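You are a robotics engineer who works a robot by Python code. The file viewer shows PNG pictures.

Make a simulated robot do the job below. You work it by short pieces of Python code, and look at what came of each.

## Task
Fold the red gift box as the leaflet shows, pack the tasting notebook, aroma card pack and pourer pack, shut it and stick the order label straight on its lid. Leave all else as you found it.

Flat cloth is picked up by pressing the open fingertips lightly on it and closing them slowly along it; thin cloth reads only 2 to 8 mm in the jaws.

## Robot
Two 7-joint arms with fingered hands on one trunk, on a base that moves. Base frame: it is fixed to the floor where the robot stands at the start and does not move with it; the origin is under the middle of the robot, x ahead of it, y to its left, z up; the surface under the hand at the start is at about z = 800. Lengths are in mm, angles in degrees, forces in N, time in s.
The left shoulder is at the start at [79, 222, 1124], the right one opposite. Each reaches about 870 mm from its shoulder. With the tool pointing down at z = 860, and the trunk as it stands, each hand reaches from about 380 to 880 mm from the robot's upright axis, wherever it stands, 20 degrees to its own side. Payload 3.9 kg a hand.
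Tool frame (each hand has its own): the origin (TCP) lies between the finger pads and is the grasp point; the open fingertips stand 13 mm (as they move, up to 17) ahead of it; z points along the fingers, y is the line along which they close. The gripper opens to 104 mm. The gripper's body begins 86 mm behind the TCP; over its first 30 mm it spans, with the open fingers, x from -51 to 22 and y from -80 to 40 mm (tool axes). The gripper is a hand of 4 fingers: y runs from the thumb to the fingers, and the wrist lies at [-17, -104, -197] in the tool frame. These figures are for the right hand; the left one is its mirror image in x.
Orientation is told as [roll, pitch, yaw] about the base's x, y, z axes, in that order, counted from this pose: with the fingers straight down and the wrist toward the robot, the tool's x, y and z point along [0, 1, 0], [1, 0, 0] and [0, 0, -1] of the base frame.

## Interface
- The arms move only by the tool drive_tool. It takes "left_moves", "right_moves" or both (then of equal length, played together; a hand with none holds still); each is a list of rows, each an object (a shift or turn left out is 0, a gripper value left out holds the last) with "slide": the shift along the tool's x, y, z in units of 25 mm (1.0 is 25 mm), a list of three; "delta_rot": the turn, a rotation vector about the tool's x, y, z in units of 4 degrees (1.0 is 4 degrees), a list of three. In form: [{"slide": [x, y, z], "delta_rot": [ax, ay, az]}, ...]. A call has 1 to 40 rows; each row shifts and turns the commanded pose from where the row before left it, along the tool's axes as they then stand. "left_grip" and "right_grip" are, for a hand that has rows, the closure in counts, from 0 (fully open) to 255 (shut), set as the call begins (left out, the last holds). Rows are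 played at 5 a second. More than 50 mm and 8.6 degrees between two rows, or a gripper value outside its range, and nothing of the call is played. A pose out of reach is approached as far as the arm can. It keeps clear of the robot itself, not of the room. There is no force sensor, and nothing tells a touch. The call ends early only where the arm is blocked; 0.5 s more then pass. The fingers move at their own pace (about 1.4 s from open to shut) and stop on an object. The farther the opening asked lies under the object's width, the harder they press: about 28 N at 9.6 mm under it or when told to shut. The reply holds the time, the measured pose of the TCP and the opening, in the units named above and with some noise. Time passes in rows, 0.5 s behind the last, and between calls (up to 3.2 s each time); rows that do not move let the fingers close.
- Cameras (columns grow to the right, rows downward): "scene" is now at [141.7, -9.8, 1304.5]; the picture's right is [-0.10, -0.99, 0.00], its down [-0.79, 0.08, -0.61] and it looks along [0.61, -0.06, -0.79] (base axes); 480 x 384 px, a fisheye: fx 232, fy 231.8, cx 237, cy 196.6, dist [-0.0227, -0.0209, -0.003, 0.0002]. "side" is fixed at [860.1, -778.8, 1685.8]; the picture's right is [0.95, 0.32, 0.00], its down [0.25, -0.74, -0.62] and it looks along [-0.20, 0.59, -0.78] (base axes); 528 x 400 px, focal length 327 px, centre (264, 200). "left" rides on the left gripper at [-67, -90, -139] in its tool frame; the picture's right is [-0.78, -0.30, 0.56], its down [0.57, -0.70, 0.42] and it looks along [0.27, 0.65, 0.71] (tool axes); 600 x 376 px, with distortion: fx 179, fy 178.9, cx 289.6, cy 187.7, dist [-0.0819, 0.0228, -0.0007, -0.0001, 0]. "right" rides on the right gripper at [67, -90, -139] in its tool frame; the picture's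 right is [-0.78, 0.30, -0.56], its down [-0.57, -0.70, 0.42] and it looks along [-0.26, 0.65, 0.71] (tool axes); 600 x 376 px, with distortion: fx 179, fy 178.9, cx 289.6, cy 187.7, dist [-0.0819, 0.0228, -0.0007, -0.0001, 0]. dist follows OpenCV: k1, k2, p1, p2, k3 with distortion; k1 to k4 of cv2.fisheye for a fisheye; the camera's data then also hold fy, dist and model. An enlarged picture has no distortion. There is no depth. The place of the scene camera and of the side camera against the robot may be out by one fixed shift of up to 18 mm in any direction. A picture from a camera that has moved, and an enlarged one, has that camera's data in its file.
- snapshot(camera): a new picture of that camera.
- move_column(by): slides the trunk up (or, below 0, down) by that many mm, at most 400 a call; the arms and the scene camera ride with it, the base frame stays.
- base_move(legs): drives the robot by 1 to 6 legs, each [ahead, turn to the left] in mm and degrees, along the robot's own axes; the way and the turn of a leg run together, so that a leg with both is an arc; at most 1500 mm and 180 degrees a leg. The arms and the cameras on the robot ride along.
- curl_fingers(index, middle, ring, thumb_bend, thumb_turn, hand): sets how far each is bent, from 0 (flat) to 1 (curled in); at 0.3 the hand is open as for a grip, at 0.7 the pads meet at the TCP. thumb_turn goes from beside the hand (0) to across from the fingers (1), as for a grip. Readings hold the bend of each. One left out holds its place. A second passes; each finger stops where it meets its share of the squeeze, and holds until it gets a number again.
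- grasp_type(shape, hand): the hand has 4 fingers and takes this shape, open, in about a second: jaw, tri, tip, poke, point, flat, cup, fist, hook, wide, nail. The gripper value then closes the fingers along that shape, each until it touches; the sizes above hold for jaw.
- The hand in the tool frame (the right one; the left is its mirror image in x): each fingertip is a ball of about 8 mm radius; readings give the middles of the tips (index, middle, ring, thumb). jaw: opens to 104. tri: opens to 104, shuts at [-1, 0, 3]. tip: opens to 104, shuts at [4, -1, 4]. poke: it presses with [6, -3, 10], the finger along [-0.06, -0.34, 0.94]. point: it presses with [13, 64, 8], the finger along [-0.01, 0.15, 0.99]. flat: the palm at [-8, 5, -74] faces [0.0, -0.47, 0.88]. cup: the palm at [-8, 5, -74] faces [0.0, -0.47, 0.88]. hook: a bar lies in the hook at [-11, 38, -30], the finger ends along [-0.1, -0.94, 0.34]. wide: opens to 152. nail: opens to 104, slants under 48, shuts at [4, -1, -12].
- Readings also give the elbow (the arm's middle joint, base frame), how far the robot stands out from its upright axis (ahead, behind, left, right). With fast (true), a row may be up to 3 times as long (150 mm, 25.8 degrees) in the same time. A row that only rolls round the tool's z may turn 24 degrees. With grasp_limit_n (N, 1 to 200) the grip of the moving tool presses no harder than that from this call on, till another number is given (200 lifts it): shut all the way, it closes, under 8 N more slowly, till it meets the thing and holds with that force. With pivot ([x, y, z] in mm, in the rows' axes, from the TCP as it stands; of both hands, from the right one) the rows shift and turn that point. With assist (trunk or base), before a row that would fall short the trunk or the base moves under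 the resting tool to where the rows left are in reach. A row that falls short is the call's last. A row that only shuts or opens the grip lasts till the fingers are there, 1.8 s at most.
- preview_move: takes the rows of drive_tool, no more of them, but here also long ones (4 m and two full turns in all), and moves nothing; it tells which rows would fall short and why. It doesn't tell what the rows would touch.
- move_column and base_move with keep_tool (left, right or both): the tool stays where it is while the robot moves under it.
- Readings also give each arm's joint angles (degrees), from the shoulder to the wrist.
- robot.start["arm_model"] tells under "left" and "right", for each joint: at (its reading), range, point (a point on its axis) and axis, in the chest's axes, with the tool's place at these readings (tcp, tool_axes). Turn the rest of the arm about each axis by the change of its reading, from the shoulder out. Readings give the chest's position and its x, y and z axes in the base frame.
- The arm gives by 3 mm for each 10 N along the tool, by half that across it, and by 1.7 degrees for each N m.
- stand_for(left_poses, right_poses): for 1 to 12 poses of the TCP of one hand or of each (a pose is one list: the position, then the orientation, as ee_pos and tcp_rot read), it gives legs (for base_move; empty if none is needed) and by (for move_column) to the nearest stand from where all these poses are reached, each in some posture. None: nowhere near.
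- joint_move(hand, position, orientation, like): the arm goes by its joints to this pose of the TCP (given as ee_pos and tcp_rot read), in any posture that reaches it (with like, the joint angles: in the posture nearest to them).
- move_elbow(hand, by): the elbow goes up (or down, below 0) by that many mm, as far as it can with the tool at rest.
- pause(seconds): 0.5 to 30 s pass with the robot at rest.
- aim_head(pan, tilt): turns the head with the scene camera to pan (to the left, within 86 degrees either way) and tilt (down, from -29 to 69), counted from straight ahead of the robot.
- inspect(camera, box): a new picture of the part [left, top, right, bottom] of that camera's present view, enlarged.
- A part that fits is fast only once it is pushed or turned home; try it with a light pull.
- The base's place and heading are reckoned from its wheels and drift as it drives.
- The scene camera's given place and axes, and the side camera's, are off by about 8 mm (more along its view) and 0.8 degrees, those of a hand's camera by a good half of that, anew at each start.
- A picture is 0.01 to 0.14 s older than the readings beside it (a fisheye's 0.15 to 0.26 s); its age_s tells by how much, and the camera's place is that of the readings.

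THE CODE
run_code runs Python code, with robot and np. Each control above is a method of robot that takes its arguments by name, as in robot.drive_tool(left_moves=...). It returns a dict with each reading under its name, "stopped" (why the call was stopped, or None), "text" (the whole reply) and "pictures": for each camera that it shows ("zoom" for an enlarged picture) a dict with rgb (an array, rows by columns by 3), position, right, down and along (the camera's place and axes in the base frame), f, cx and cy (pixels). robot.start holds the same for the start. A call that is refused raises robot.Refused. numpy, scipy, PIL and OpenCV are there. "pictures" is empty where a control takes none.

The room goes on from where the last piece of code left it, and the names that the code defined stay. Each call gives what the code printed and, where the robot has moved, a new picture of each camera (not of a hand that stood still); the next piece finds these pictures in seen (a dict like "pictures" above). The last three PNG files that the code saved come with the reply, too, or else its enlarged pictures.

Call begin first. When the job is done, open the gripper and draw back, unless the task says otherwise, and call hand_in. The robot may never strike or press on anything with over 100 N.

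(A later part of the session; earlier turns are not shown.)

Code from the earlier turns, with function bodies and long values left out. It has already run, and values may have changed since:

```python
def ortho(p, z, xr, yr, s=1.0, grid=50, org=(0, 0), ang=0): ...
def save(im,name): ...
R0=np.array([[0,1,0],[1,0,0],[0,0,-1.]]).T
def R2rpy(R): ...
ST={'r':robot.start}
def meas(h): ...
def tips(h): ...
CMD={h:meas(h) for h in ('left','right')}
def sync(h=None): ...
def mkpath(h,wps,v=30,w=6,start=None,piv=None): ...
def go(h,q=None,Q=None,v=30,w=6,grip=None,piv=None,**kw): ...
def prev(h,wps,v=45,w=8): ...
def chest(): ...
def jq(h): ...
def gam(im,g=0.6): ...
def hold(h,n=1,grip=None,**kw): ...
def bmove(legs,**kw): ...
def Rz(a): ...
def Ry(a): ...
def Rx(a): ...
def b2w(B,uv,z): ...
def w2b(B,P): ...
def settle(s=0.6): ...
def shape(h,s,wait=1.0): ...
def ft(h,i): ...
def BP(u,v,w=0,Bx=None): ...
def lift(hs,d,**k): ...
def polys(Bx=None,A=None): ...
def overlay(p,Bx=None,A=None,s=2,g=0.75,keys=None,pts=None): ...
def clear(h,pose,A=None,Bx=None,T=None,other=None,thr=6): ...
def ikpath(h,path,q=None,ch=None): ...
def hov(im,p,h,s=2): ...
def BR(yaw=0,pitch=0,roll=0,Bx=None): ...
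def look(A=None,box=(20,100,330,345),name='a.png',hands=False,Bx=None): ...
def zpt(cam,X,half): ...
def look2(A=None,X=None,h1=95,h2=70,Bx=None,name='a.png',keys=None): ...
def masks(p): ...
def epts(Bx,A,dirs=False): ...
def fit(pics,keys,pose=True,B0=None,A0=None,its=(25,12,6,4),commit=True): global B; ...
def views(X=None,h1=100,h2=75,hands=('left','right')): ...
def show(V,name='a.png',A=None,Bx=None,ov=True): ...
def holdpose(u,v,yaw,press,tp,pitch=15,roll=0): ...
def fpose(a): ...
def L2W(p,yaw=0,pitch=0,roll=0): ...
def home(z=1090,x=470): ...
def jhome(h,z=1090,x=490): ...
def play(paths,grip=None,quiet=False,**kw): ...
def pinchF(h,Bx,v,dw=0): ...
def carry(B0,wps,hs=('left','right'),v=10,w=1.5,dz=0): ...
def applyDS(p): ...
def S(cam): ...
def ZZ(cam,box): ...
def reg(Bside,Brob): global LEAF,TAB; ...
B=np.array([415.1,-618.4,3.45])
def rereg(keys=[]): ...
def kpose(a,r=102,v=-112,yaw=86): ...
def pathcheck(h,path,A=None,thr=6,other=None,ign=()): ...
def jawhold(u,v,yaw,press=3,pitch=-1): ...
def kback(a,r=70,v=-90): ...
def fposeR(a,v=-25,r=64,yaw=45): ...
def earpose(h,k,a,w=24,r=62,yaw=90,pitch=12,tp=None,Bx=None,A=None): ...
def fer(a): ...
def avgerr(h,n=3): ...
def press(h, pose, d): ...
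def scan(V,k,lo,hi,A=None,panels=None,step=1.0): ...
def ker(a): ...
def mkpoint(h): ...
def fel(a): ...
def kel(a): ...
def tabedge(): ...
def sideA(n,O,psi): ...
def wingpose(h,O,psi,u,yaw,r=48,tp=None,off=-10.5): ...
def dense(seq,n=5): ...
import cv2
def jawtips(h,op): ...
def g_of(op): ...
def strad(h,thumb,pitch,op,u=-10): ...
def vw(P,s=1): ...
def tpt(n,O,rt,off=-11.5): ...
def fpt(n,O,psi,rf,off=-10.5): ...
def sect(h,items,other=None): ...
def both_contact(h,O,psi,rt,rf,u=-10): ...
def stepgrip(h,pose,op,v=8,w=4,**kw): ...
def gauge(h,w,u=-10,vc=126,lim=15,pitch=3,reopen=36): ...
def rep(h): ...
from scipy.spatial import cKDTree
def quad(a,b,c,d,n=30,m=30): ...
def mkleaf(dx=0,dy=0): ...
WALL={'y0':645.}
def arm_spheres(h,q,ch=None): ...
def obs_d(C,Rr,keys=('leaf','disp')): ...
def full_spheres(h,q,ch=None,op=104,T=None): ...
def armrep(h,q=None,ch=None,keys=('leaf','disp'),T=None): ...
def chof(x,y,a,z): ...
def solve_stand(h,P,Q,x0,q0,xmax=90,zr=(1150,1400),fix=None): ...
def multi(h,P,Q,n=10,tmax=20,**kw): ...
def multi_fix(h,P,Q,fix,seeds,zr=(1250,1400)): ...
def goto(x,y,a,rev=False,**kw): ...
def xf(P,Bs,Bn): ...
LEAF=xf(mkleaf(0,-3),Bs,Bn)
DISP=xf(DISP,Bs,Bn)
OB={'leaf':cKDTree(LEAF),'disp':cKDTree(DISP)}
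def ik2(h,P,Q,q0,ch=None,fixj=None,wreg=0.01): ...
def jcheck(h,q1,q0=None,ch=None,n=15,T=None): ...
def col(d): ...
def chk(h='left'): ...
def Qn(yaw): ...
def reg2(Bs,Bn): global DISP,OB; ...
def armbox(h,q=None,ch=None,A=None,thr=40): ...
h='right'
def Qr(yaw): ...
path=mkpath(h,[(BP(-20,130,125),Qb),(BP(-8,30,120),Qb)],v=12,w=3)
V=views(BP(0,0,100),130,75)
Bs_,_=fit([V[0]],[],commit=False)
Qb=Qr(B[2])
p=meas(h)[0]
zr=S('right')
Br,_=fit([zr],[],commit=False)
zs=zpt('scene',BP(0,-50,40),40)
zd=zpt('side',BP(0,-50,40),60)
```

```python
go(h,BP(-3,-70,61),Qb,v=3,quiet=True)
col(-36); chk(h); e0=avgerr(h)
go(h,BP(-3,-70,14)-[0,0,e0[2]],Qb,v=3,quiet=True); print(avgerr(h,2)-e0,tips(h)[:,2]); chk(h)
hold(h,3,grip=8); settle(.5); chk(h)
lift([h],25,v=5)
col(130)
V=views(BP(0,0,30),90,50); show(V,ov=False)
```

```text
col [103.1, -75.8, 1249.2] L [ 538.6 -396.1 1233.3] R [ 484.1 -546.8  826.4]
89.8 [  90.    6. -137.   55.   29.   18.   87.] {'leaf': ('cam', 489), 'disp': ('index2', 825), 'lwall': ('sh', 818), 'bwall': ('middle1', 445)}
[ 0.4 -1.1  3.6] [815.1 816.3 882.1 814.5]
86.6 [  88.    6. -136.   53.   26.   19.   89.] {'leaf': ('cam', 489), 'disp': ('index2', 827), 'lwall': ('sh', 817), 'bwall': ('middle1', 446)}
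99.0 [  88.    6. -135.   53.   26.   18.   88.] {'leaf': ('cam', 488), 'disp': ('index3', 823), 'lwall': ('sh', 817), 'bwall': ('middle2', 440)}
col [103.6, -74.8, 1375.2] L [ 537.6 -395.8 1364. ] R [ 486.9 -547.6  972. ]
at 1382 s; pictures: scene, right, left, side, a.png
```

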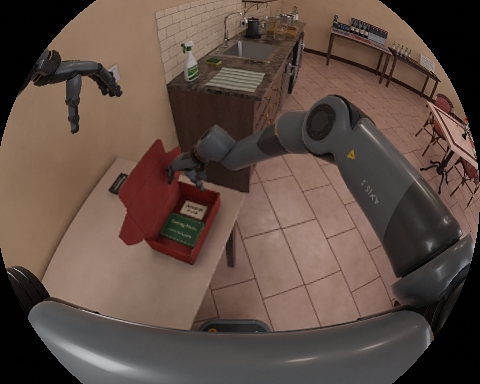

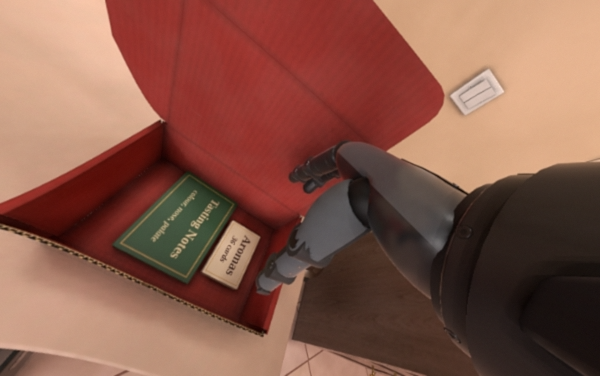

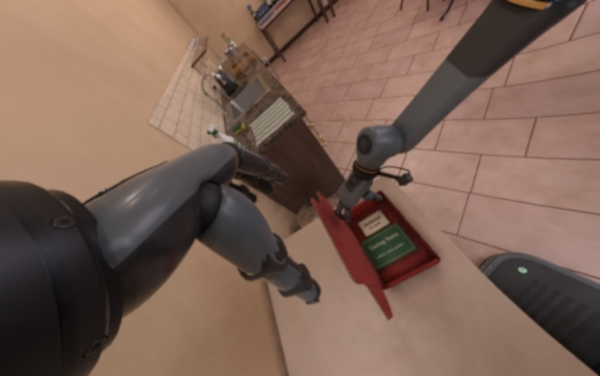

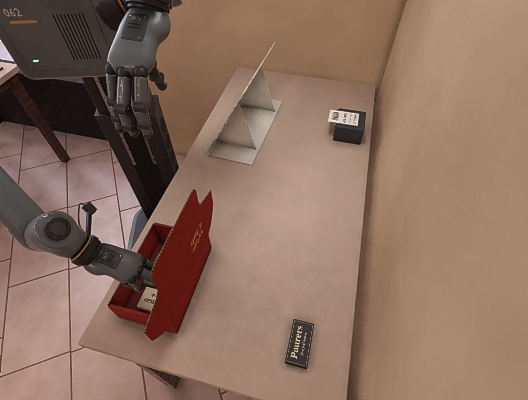

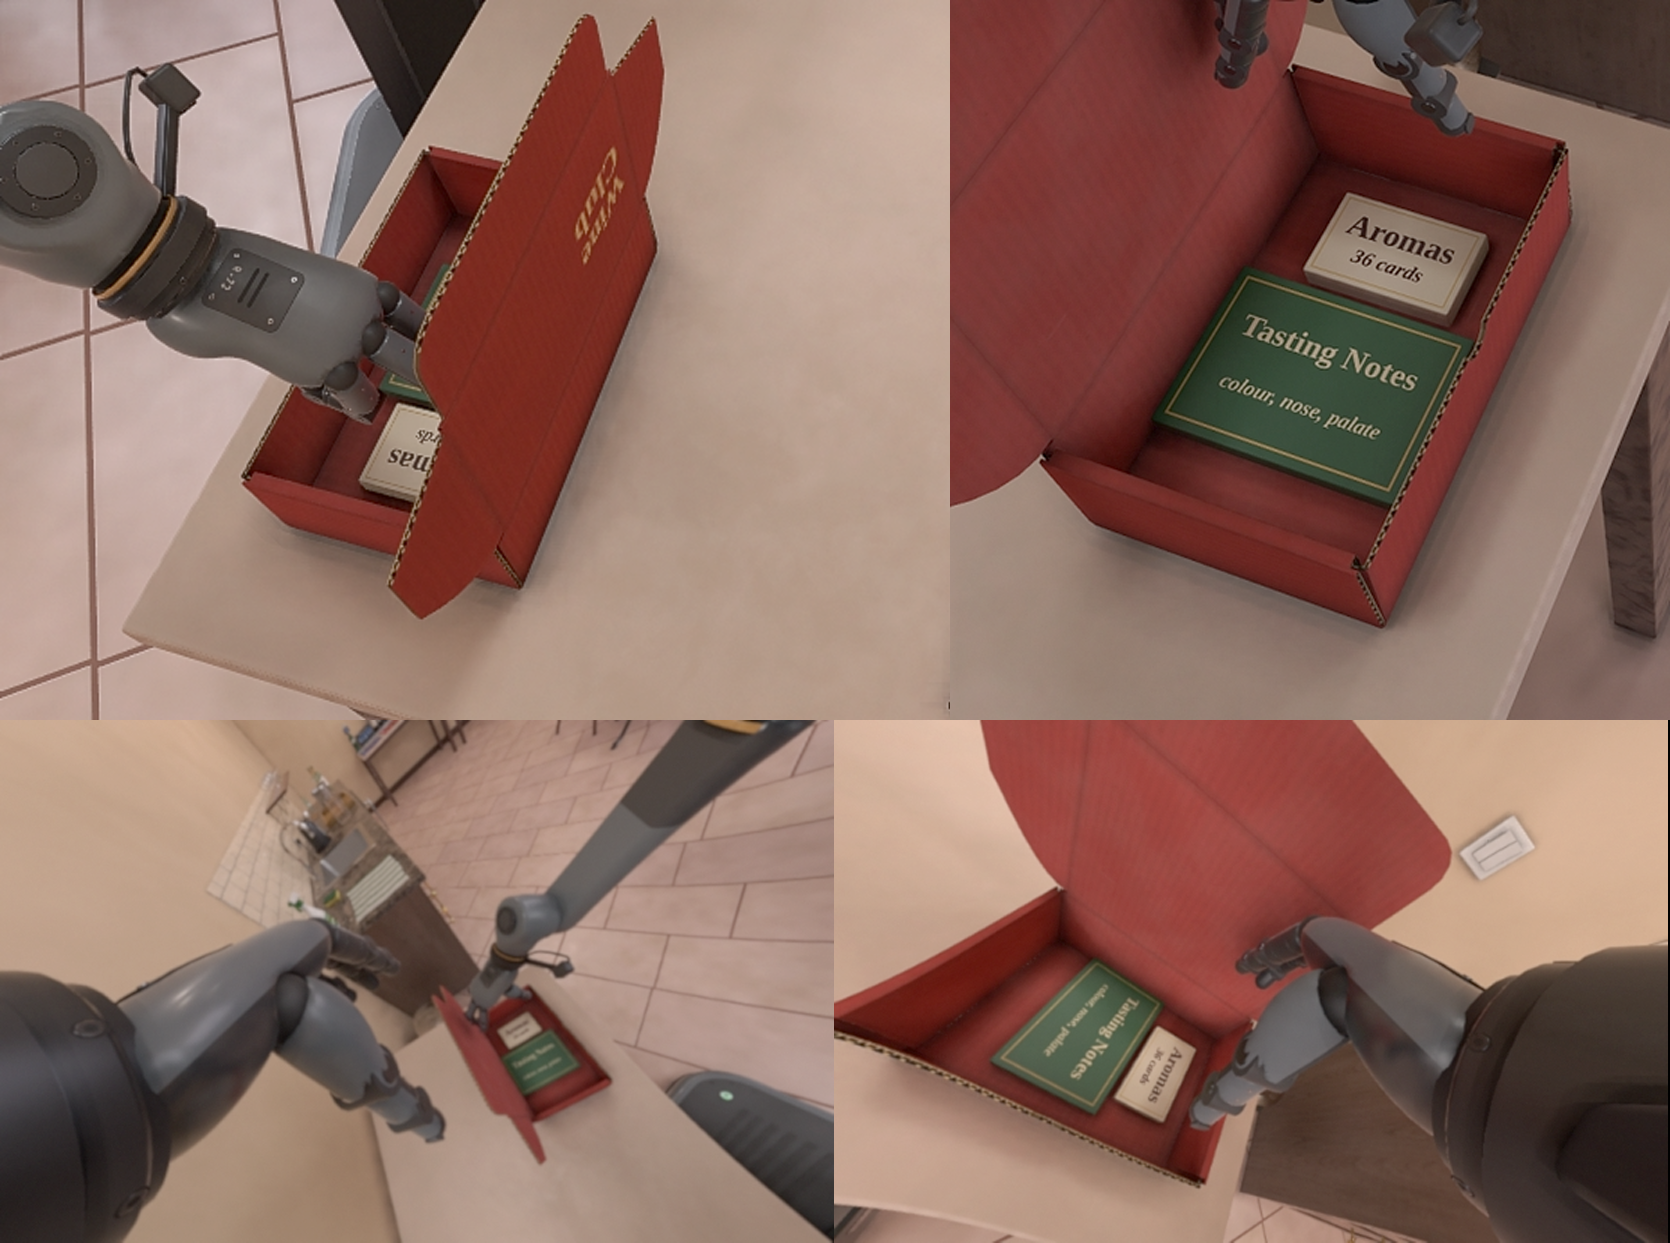

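```python
zd=zpt('side',np.array([885,-515,813.]),40)
save(ortho(zd,813,(810,970),(-600,-420),4,10),'a.png')
def boxpts(A=None):
    out=[]
    for k,P in polys(None,A).items():
        c=P.mean(0)
        for a,b in zip(P,np.roll(P,-1,0)):
            for s in np.linspace(0.05,1,12): 
                n=max(2,int(np.linalg.norm(b-a)*s/12)); out.append(c+(a+(b-a)*np.linspace(0,1,n)[:,None]-c)*s)
    return np.vstack(out)
OB['box']=cKDTree(boxpts())
_obs=obs_d
KEYS=['leaf','disp','box']
def obs_d(C,Rr,keys=None):
    d={k:OB[k].query(C)[0]-Rr for k in KEYS}
    d['lwall']=(WALL['y0']+0.061*(C[:,0]-300)-C[:,1])-Rr
    d['bwall']=(985-0.08*C[:,1]-C[:,0])-Rr
    return d
def reg2(Bs,Bn):
    global DISP
    reg(Bs,Bn); DISP=xf(DISP,Bs,Bn); OB.update(leaf=cKDTree(LEAF),disp=cKDTree(DISP),box=cKDTree(boxpts()))
Pp,Qp=np.array([885,-515,812.]),Rz(5.5)@R0
sd=[[40,60,-100,60,10,-13,124],[50,50,-60,70,100,-40,40],[50,60,-30,70,80,-60,60],[30,90,-80,80,10,-10,70],[60,40,-100,60,-60,30,160]]
for fx in [ST['r']['robot x, y, heading'],(110,-170,-66),(120,-200,-50),(120,-130,-50)]:
    for c,q,s,rp in multi_fix('left',Pp,Qp,fx,sd,zr=(1150,1330))[:2]: print(round(c),q.round(0),s.round(0),rp)
```

```text
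1654 [  72.   52. -100.   44.   70.  -57.   95.] [ 105.  -71.  -66. 1139.] {'leaf': ('upper', 117), 'disp': ('elb', 491), 'box': ('fore', 54), 'lwall': ('sh', 700), 'bwall': ('middle3', 70)}
1656 [  72.   52. -100.   44.   70.  -57.   95.] [ 105.  -71.  -66. 1140.] {'leaf': ('upper', 117), 'disp': ('elb', 491), 'box': ('fore', 54), 'lwall': ('sh', 700), 'bwall': ('middle3', 69)}
526 [ 57.  72. -82.  72.  54. -64. 102.] [ 110. -170.  -66. 1150.] {'leaf': ('upper', 162), 'disp': ('elb', 478), 'box': ('fore', 84), 'lwall': ('sh', 797), 'bwall': ('middle3', 67)}
526 [ 57.  72. -82.  72.  54. -64. 102.] [ 110. -170.  -66. 1150.] {'leaf': ('upper', 162), 'disp': ('elb', 478), 'box': ('fore', 84), 'lwall': ('sh', 797), 'bwall': ('middle3', 67)}
1568 [ 73.  51. -96.  63.  59. -62. 100.] [ 120. -200.  -50. 1149.] {'leaf': ('upper', 149), 'disp': ('elb', 485), 'box': ('fore', 77), 'lwall': ('sh', 765), 'bwall': ('middle3', 67)}
1568 [ 73.  51. -96.  63.  59. -62. 100.] [ 120. -200.  -50. 1149.] {'leaf': ('upper', 149), 'disp': ('elb', 485), 'box': ('fore', 77), 'lwall': ('sh', 765), 'bwall': ('middle3', 67)}
3279 [  79.   36. -105.   43.   70.  -57.   95.] [ 120. -130.  -50. 1140.] {'leaf': ('upper', 113), 'disp': ('elb', 490), 'box': ('fore', 55), 'lwall': ('sh', 696), 'bwall': ('middle3', 70)}
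3285 [  79.   36. -105.   43.   71.  -57.   95.] [ 120. -130.  -50. 1140.] {'leaf': ('upper', 114), 'disp': ('elb', 491), 'box': ('elb', 54), 'lwall': ('sh', 696), 'bwall': ('middle3', 69)}
at 1384 s; pictures: a.png
```

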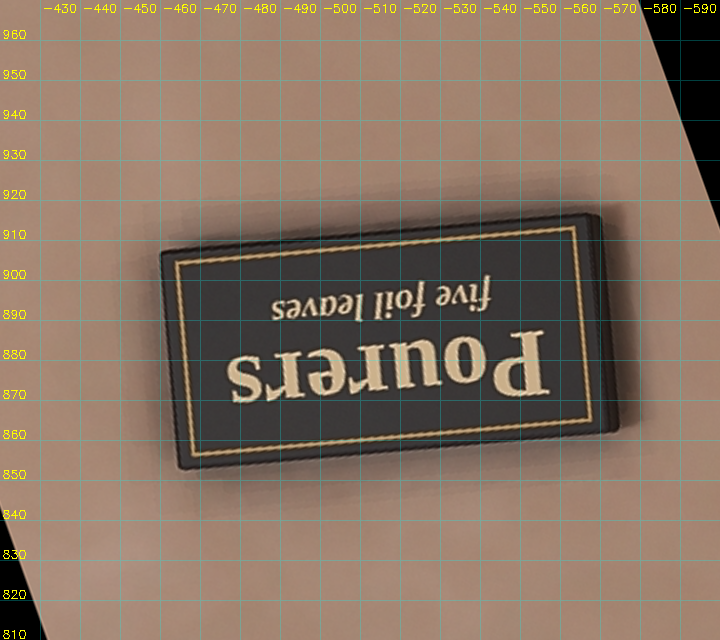

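```python
go(h,BP(-90,-90,220),Qr(-10),v=25,quiet=True)
shape('right','jaw')
col(95)
P_,Q_=L2W([500,-220,1380],20); prev('right',[(P_,Q_)]); go('right',P_,Q_,v=35); print(jq('right'),ST['r']['right_elbow'],ST['r']['stands out'])
legs=goto(112,-195,-68); bmove(legs); settle(.5); sync()
V=views(BP(0,0,100),130,75)
Bs_,_=fit([V[0]],[],commit=False); fit(V[1:2],[],commit=True); reg2(Bs_,B.copy()); V[0]=zpt('side',BP(0,0,100),130); show(V)
PO=np.r_[xf([885,-516,0],Bs_,B)[:2],5.1+B[2]-Bs_[2]]; print(PO)
```

```text
right jaw [0.3, 0.3, 0.3, 0.34, 0.98] [[12.1, 58.8, 3.1], [-11.2, 59.9, 3.8], [-34.7, 59.8, 1.1], [0.3, -58.8, 1.0]]
col [103.1, -76.0, 1470.9] L [ 537.4 -396.8 1458.6] R [ 400.  -575.1 1115.8]
every row is in reach
right fingertips at the last pose, as now bent (base frame): [[158.0, -650.0, 1377.0], [143.0, -666.0, 1376.0], [125.0, -683.0, 1379.0], [67.0, -572.0, 1379.0]]
right pos [ 109.  -617.  1377.5] rpy [  0.1  -0.1 -45.9] err [ 1.  -0.1 -2.5] rot err [-0.  -0.1  0. ]
[ 139.5  103.5 -133.5  139.5   82.2  -47.9   43. ] [-285.7, -386.3, 1608.4] [578.0, 240.0, 570.0, 559.0]
[[0, -20.73894357910399], [124.51417589977456, 0], [0, 18.638943579103966]]
[112.0, -197.9, -68.2] [577.0, 235.0, 571.0, 558.0]
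B [481.8, -476.6, 5.4] {} n [280] med 0.52
B [483.0, -478.3, 5.1] {} n [306] med 0.70
[ 885.9 -520.1    4.8]
at 1409 s; pictures: scene, right, left, side, a.png
```

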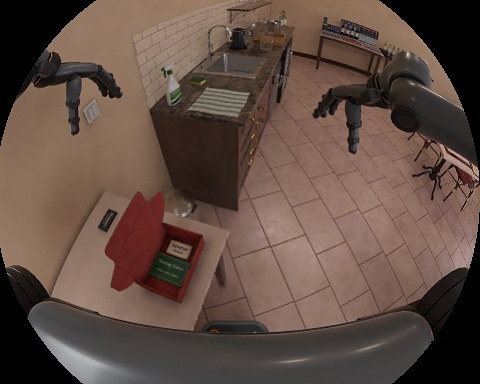

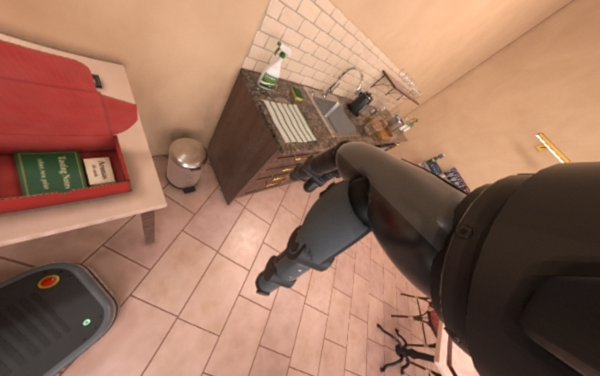

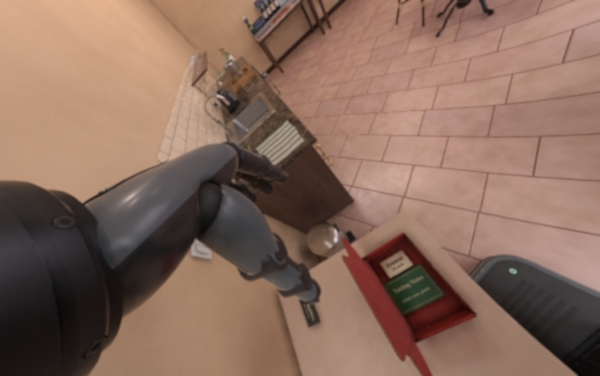

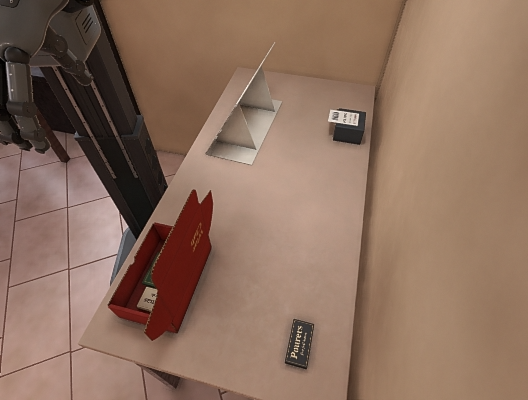

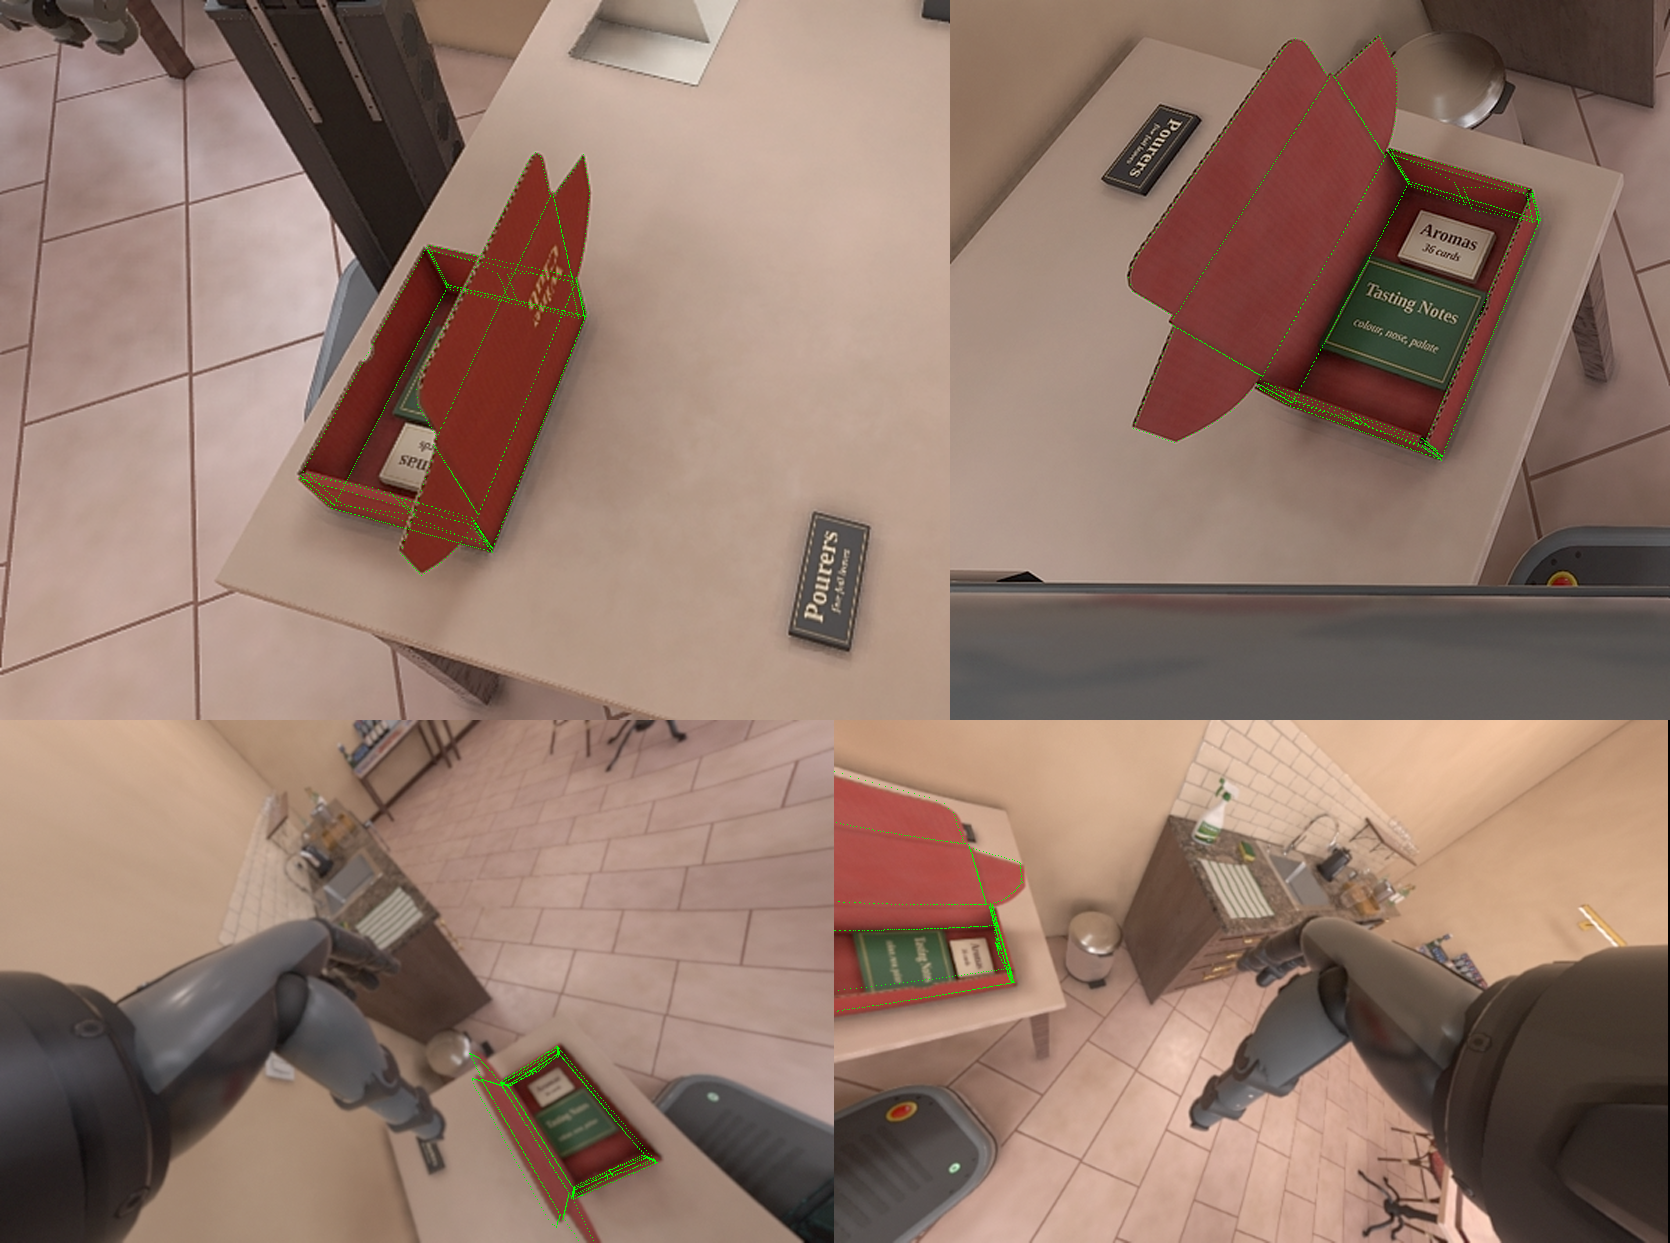

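```python
h='left'; fix=ST['r']['robot x, y, heading']; cz=ST['r']['chest position'][2]
Qp=Rz(PO[2])@Ry(0)@Rx(-2)@R0; print((jawtips(h,54)@Qp.T)[:,2])
Pp=b2w(PO,np.array([2,-6.]),811.5)
o=multi_fix(h,Pp,Qp,fix,[[57,72,-82,72,54,-64,102]]+sd[:2],zr=(1190,1230))
for c,q,s,rp in o: print(round(c),q.round(0),s.round(0),rp)
qg,zg=o[0][1],o[0][2][3]
H2=Pp+[-20,0,cz-zg]; q2,e=ik2(h,H2,Qp,qg); print(H2,q2.round(0),e,jq(h)); jcheck(h,q2)
H1=np.array([780,-480,1300.]); Q1=Rz(-25)@R0; q1,e=ik2(h,H1,Q1,0.5*q2+0.5*jq(h),wreg=0.03); print(q1.round(0),e); jcheck(h,q1); jcheck(h,q2,q1)
prev(h,[(H1,Q1),(H2,Qp)])
```

```text
[-3.1 -4.4 -1.1 -2. ]
557 [ 46.  75. -75.  74.  49. -58. 105.] [ 112. -198.  -68. 1189.] {'leaf': ('upper', 194), 'disp': ('elb', 495), 'box': ('fore', 84), 'lwall': ('sh', 832), 'bwall': ('middle3', 65)}
557 [ 46.  75. -75.  74.  49. -58. 105.] [ 112. -198.  -68. 1189.] {'leaf': ('upper', 194), 'disp': ('elb', 495), 'box': ('fore', 84), 'lwall': ('sh', 832), 'bwall': ('middle3', 65)}
557 [ 46.  75. -75.  74.  49. -58. 105.] [ 112. -198.  -68. 1189.] {'leaf': ('upper', 194), 'disp': ('elb', 496), 'box': ('fore', 84), 'lwall': ('sh', 832), 'bwall': ('middle3', 65)}
[ 868.4 -525.9 1096. ] [ 45.  77. -75.  79.  47. -60. 109.] 0.00038507476177880714 [119.2 114.4 -94.9 136.5 102.1 -63.9  27.8]
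{'leaf': ('elb', 374, np.float64(1.0)), 'disp': ('elb', 667, np.float64(1.0)), 'box': ('wr', 129, np.float64(1.0)), 'lwall': ('elb', 746, np.float64(0.0)), 'bwall': ('middle3', 85, np.float64(1.0))} tcp box [ 531. -610. 1096.] [ 868. -526. 1460.]
[ 75. 115. -91. 121.  61. -57.  81.] 0.011892044097883343
{'leaf': ('upper', 434, np.float64(1.0)), 'disp': ('elb', 715, np.float64(0.93)), 'box': ('thumb2', 225, np.float64(1.0)), 'lwall': ('elb', 740, np.float64(1.0)), 'bwall': ('ring2', 163, np.float64(1.0))} tcp box [ 531. -546. 1300.] [ 780. -480. 1460.]
{'leaf': ('elb', 374, np.float64(1.0)), 'disp': ('elb', 667, np.float64(1.0)), 'box': ('wr', 129, np.float64(1.0)), 'lwall': ('elb', 740, np.float64(0.0)), 'bwall': ('middle3', 85, np.float64(1.0))} tcp box [ 780. -533. 1096.] [ 868. -480. 1300.]
every row is in reach
left fingertips at the last pose, as now bent (base frame): [[927.0, -533.0, 1093.0], [926.0, -510.0, 1091.0], [923.0, -486.0, 1093.0], [808.0, -531.0, 1095.0]]
at 1411 s; pictures: scene, side
```

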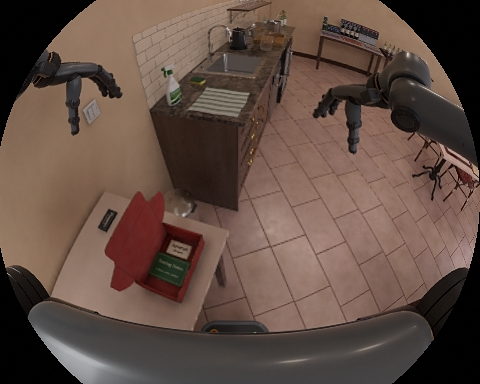

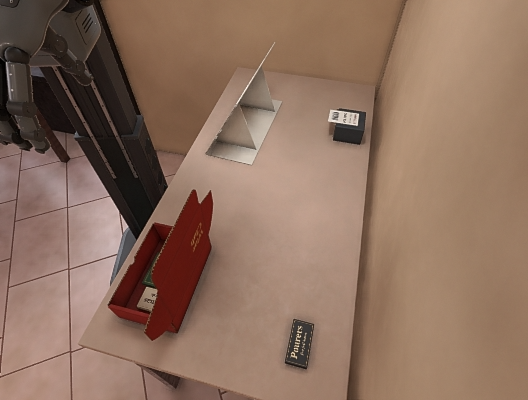

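```python
hold(h,1,grip=60,grasp_limit_n=12)
go(h,H1,Q1,v=30,w=5,quiet=True); chk(h)
go(h,H2+[10,0,0],Qp,v=25,w=5,quiet=True); chk(h)
c,C=chest(); print(armrep(h,jq(h),(c-[0,0,285],C)))
col(-130); chk(h); col(-100); chk(h)
X=np.array([PO[0],PO[1],813.]); zl=zpt('left',X,110); zd=zpt('side',X,40)
save(np.hstack([ortho(z,813,(-70,70),(-80,80),4,10,PO[:2],PO[2]) for z in (zl,zd)]),'b.png')
```

```text
81.0 [  91.  116. -107.  121.   60.  -58.   80.] {'leaf': ('upper', 435), 'disp': ('elb', 709), 'box': ('thumb2', 231), 'lwall': ('elb', 738), 'bwall': ('ring1', 167)}
81.0 [  74.   76. -119.   79.   60.  -47.  118.] {'leaf': ('upper', 435), 'disp': ('elb', 741), 'box': ('wr', 141), 'lwall': ('sh', 842), 'bwall': ('middle1', 79)}
{'leaf': ('upper', 231), 'disp': ('elb', 557), 'box': ('fore', 75), 'lwall': ('sh', 842), 'bwall': ('middle3', 75)}
col [109.5, -201.2, 1344.8] L [ 878.6 -525.   966.1] R [  91.1 -743.4 1248.1]
81.0 [  75.   76. -121.   78.   60.  -46.  118.] {'leaf': ('upper', 331), 'disp': ('elb', 652), 'box': ('wr', 89), 'lwall': ('sh', 841), 'bwall': ('middle1', 79)}
col [109.5, -199.7, 1244.4] L [ 877.1 -524.7  866.9] R [  91.2 -744.7 1149.4]
81.0 [  75.   76. -120.   78.   60.  -46.  118.] {'leaf': ('upper', 261), 'disp': ('elb', 588), 'box': ('fore', 83), 'lwall': ('sh', 839), 'bwall': ('middle1', 80)}
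at 1426 s; pictures: scene, right, left, side, b.png
```

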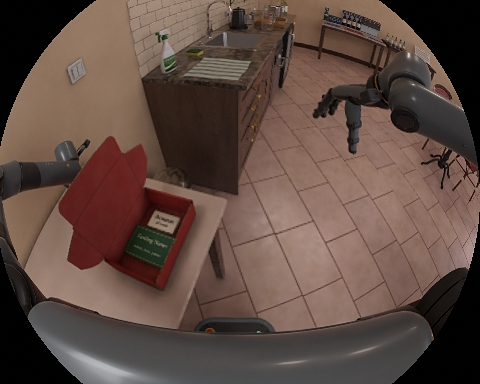

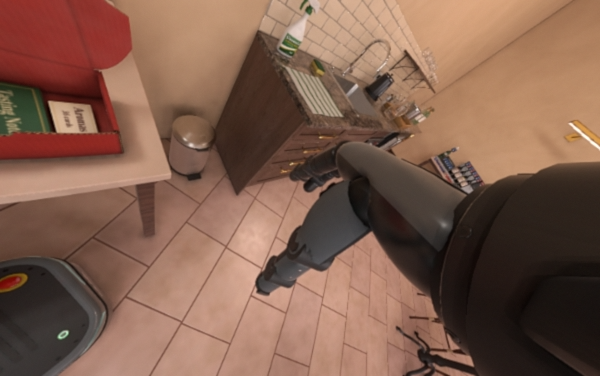

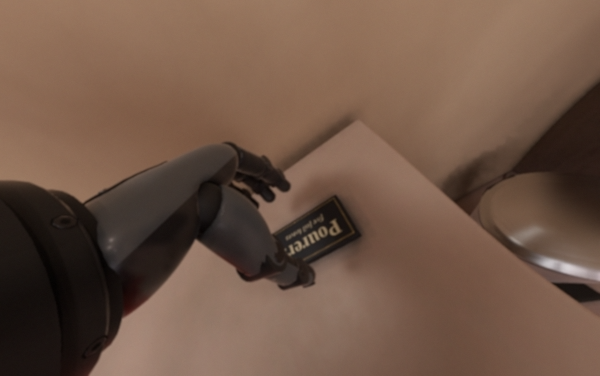

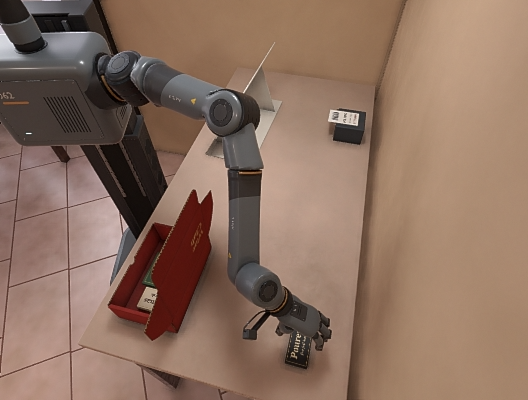

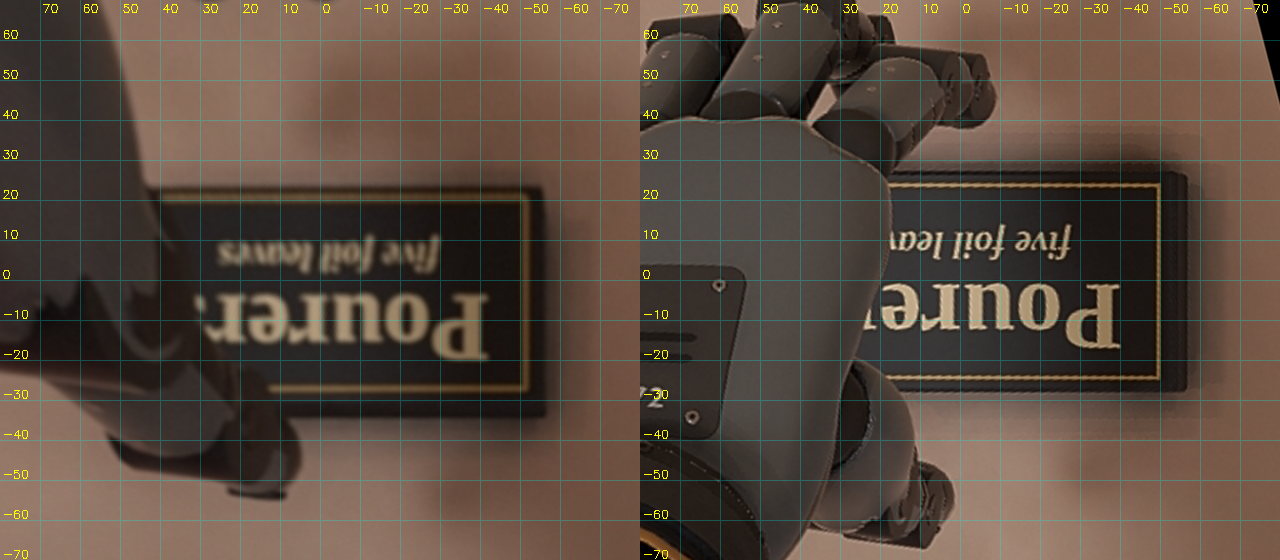

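```python
PO[:2]=b2w(PO,np.array([-2.5,-1.5]),0)[:2]
Pp=b2w(PO,np.array([1.5,-6.]),812.3)
col(-30)
go(h,Pp+[0,0,22],Qp,v=5,quiet=True); e0=avgerr(h); print(e0,w2b(PO,tips(h)))
go(h,Pp-e0,Qp,v=3,quiet=True); print(avgerr(h)-e0,tips(h)[:,2]); chk(h)
hold(h,4,grip=255,grasp_limit_n=10); settle(1.0)
print(ST['r']['left_gripper_width'],ST['r']['left_fingertips'],tips(h)[:,2],avgerr(h)-e0)
lift([h],20,v=4); chk(h)
col(60); chk(h)
zl=zpt('left',meas(h)[0],110); zd=zpt('side',meas(h)[0],40)
save(np.hstack([cv2.resize(zl['rgb'],(900,564)),cv2.resize(zd['rgb'],(745,564))]),'a.png')
```

```text
col [109.4, -200.8, 1214.5] L [ 877.1 -525.2  835.7] R [  92.6 -743.3 1117.6]
[-0.5 -0.3 -0.8] [[ 48.2 -17.7]
 [ 48.8   5.1]
 [ 48.6  27.5]
 [-47.3  -6.5]]
[-0.2 -0.3  1.8] [809.7 810.3 812.7 810.7]
80.9 [  72.   72. -120.   72.   62.  -44.  118.] {'leaf': ('upper', 244), 'disp': ('elb', 574), 'box': ('fore', 74), 'lwall': ('sh', 840), 'bwall': ('middle1', 72)}
48.7 [[-9.1, 29.6, 4.3], [10.9, 29.5, 3.8], [32.0, 28.3, -0.4], [-0.3, -37.8, 2.5]] [810.  809.8 813.3 811.3] [-0.1 -0.3  1.6]
48.7 [  74.   75. -119.   75.   62.  -45.  116.] {'leaf': ('upper', 244), 'disp': ('elb', 572), 'box': ('fore', 78), 'lwall': ('sh', 841), 'bwall': ('middle1', 79)}
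col [109.8, -201.8, 1275.6] L [ 887.1 -525.7  892.9] R [  91.4 -743.9 1177.6]
48.7 [  74.   74. -120.   75.   62.  -45.  117.] {'leaf': ('upper', 282), 'disp': ('elb', 608), 'box': ('fore', 94), 'lwall': ('sh', 841), 'bwall': ('middle1', 78)}
at 1441 s; pictures: scene, right, left, side, a.png
```

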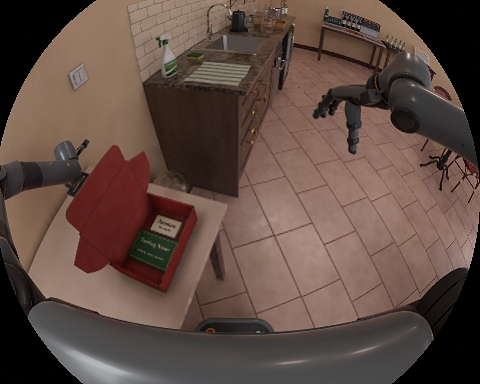

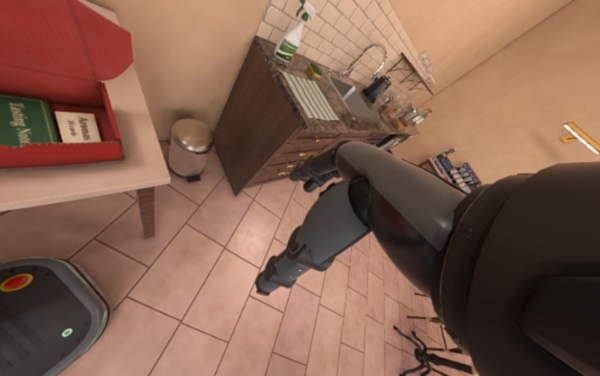

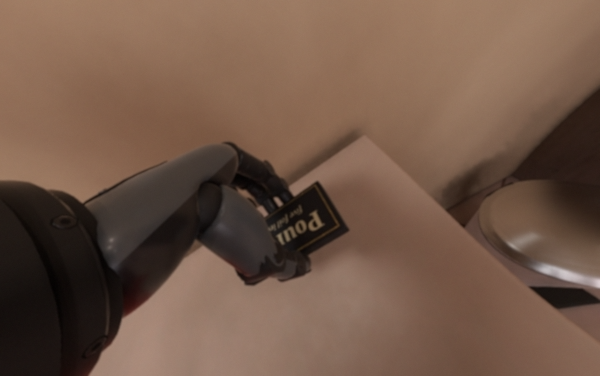

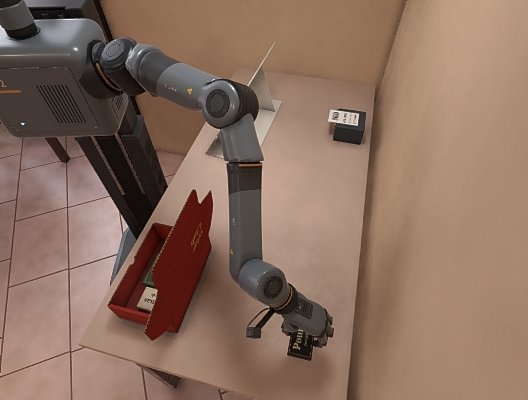

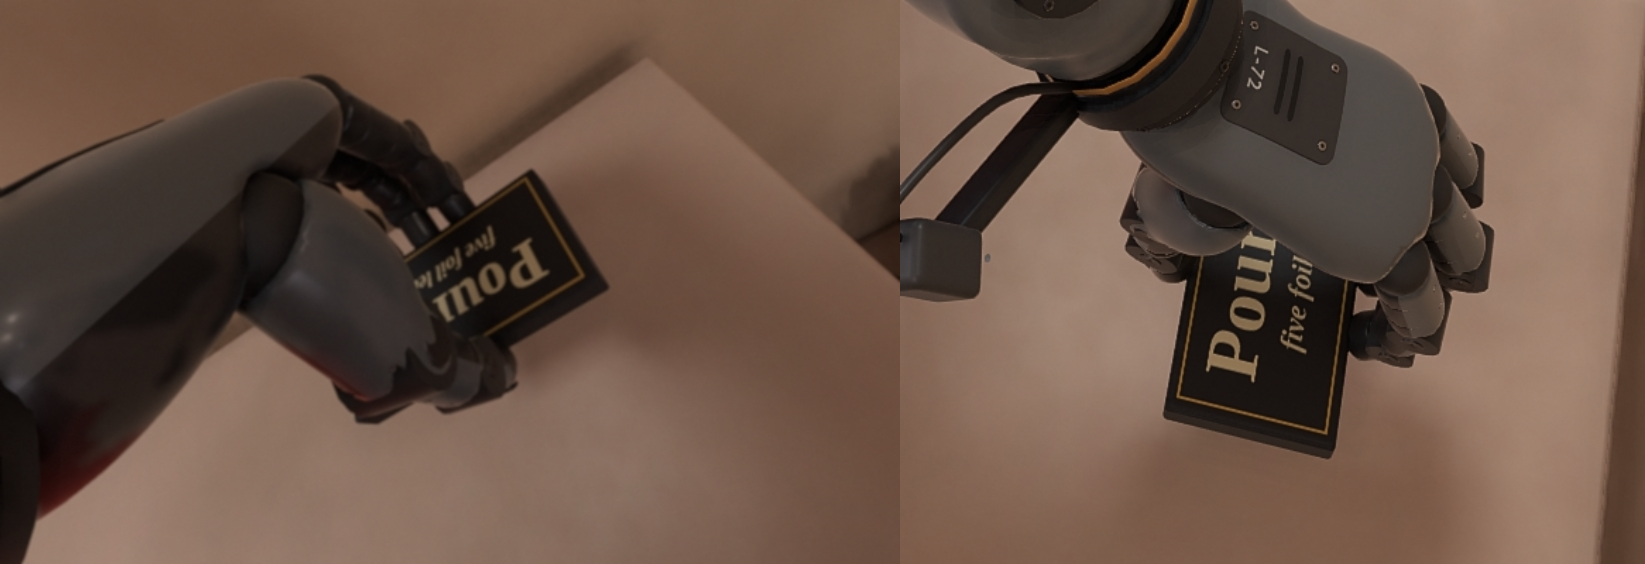

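```python
col(195); chk(h)
bmove([[-200,0],[0,10]]); settle(.5); sync(); chk(h); print(meas(h)[0],R2rpy(meas(h)[1]))
def Ql(yaw): return Rz(yaw)@Rx(-2)@R0
V=views(BP(0,0,100),130,75)
Bs_,_=fit([V[0]],[],commit=False); fit(V[1:2],[],commit=True); reg2(Bs_,B.copy())
wp=[(np.array([720,-190,1060.]),Ql(-20)),(np.array([600,-160,1040.]),Ql(-45)),(BP(-5,270,220),Ql(-70)),(BP(-15,150,160),Ql(B[2]-90)),(BP(-5,22,120),Ql(B[2]-90))]
prev(h,wp); pathcheck(h,mkpath(h,wp),thr=50)
```

```text
col [109.7, -200.7, 1467.9] L [ 887.7 -525.6 1088.1] R [  93.4 -743.1 1371.9]
48.7 [  75.   75. -120.   76.   62.  -45.  116.] {'leaf': ('upper', 430), 'disp': ('elb', 738), 'box': ('wr', 142), 'lwall': ('sh', 840), 'bwall': ('middle1', 78)}
[30.3, -11.1, -58.2] [634.0, 243.0, 673.0, 556.0]
48.7 [  75.   75. -120.   76.   62.  -45.  116.] {'leaf': ('wr', 269), 'disp': ('ring3', 453), 'box': ('wr', 207), 'lwall': ('sh', 601), 'bwall': ('middle1', 86)}
[ 856.3 -190.4 1088. ] [-2.1  0.3 15. ]
B [483.0, -478.5, 5.0] {} n [285] med 0.53
B [482.3, -472.9, 5.4] {} n [311] med 0.49
every row is in reach
left fingertips at the last pose, as now bent (base frame): [[468.0, -481.0, 917.0], [488.0, -479.0, 916.0], [509.0, -476.0, 920.0], [471.0, -413.0, 918.0]]
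left n 27 {'WL:ring2': (50.0, 18), 'lid:palm': (45.0, 24), 'T:palm': (49.0, 23), 'WL:palm': (46.0, 24), 'T:wrist': (27.0, 26), 'OL:thumb2': (47.0, 24), 'SL:thumb2': (44.0, 24), 'IL:thumb2': (45.0, 24), 'lid:wrist': (35.0, 26), 'WL:wrist': (42.0, 25)}
at 1448 s; pictures: scene, right, left, side, 1622_zoom.png, 1624_zoom.png
```

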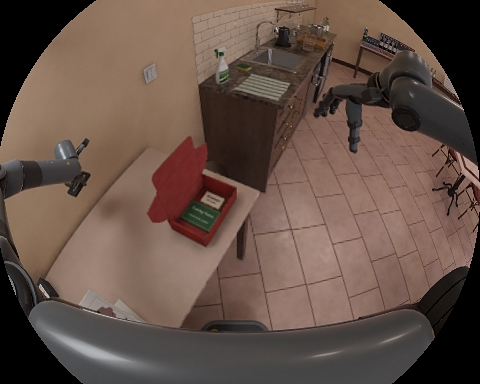

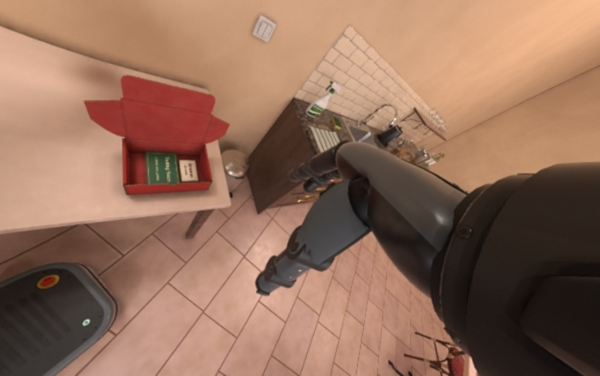

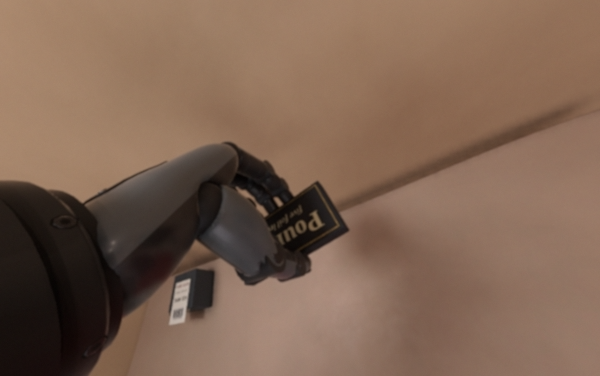

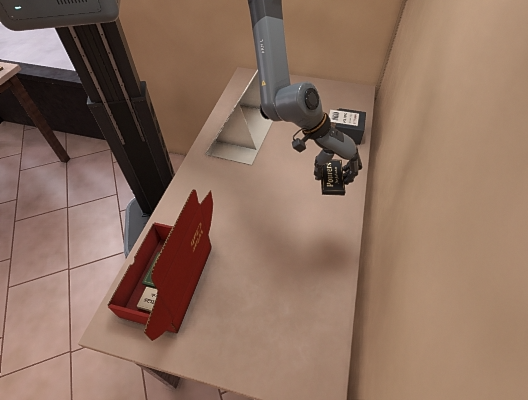

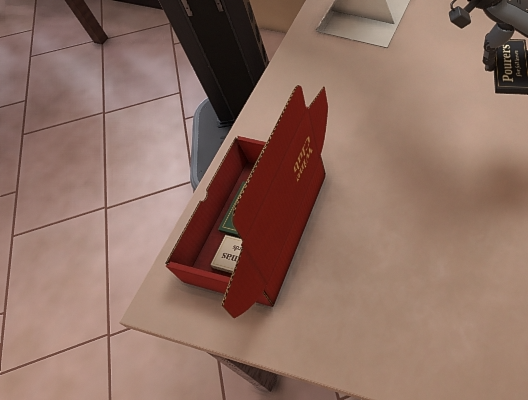

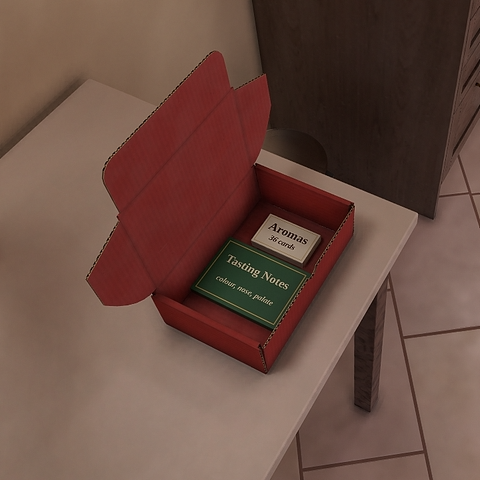

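```python
for w_ in wp: go(h,*w_,v=16,w=3,quiet=True); chk(h)
go(h,BP(-2,18,120),None,v=5,quiet=True); print(armbox(h))
col(-75); e0=avgerr(h); p=meas(h)[0]; print(w2b(B,p),p[2],armbox(h))
go(h,np.r_[BP(-2,18)[:2],828.5-e0[2]],None,v=3,quiet=True); print(avgerr(h,2)-e0,tips(h)[:,2]); chk(h)
V=views(BP(0,20,30),80,45); show(V,ov=False)
```

```text
48.3 [  70.   90. -122.  103.   19.  -33.  124.] {'leaf': ('wr', 154), 'disp': ('ring3', 464), 'box': ('cam', 148), 'lwall': ('elb', 541), 'bwall': ('ring1', 210)}
47.8 [  57.   98. -118.  115.  -17.  -27.  130.] {'leaf': ('wr', 93), 'disp': ('wr', 434), 'box': ('index3', 100), 'lwall': ('elb', 494), 'bwall': ('ring1', 329)}
47.8 [  57.   87. -121.  122.  -28.  -33.  122.] {'leaf': ('wr', 85), 'disp': ('wr', 489), 'box': ('ring2', 64), 'lwall': ('elb', 537), 'bwall': ('fore', 351)}
47.8 [  59.   63. -115.   95.  -23.  -17.  118.] {'leaf': ('wr', 147), 'disp': ('wr', 522), 'box': ('palm', 56), 'lwall': ('sh', 602), 'bwall': ('fore', 360)}
48.2 [  60.   40. -114.   63.  -12.   -4.  116.] {'leaf': ('fore', 230), 'disp': ('elb', 586), 'box': ('wr', 20), 'lwall': ('sh', 600), 'bwall': ('fore', 416)}
{'lid': ('wr', 27), 'T': ('wr', 16), 'WL': ('wr', 18)}
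col [33.1, -10.3, 1393.2] L [ 479.7 -453.9  846.1] R [ 112.6 -547.9 1298.3]
[-2.1 19. ] 847.4 {'lid': ('wr', 9), 'T': ('wr', 15), 'WL': ('wr', -16)}
[ 0.7  0.3 -1.1] [823.3 823.1 826.3 824.7]
48.4 [  56.   36. -110.   55.  -14.   -2.  116.] {'leaf': ('elb', 149), 'disp': ('elb', 527), 'box': ('wr', -12), 'lwall': ('sh', 599), 'bwall': ('fore', 429)}
at 1467 s; pictures: scene, right, left, side, a.png
```

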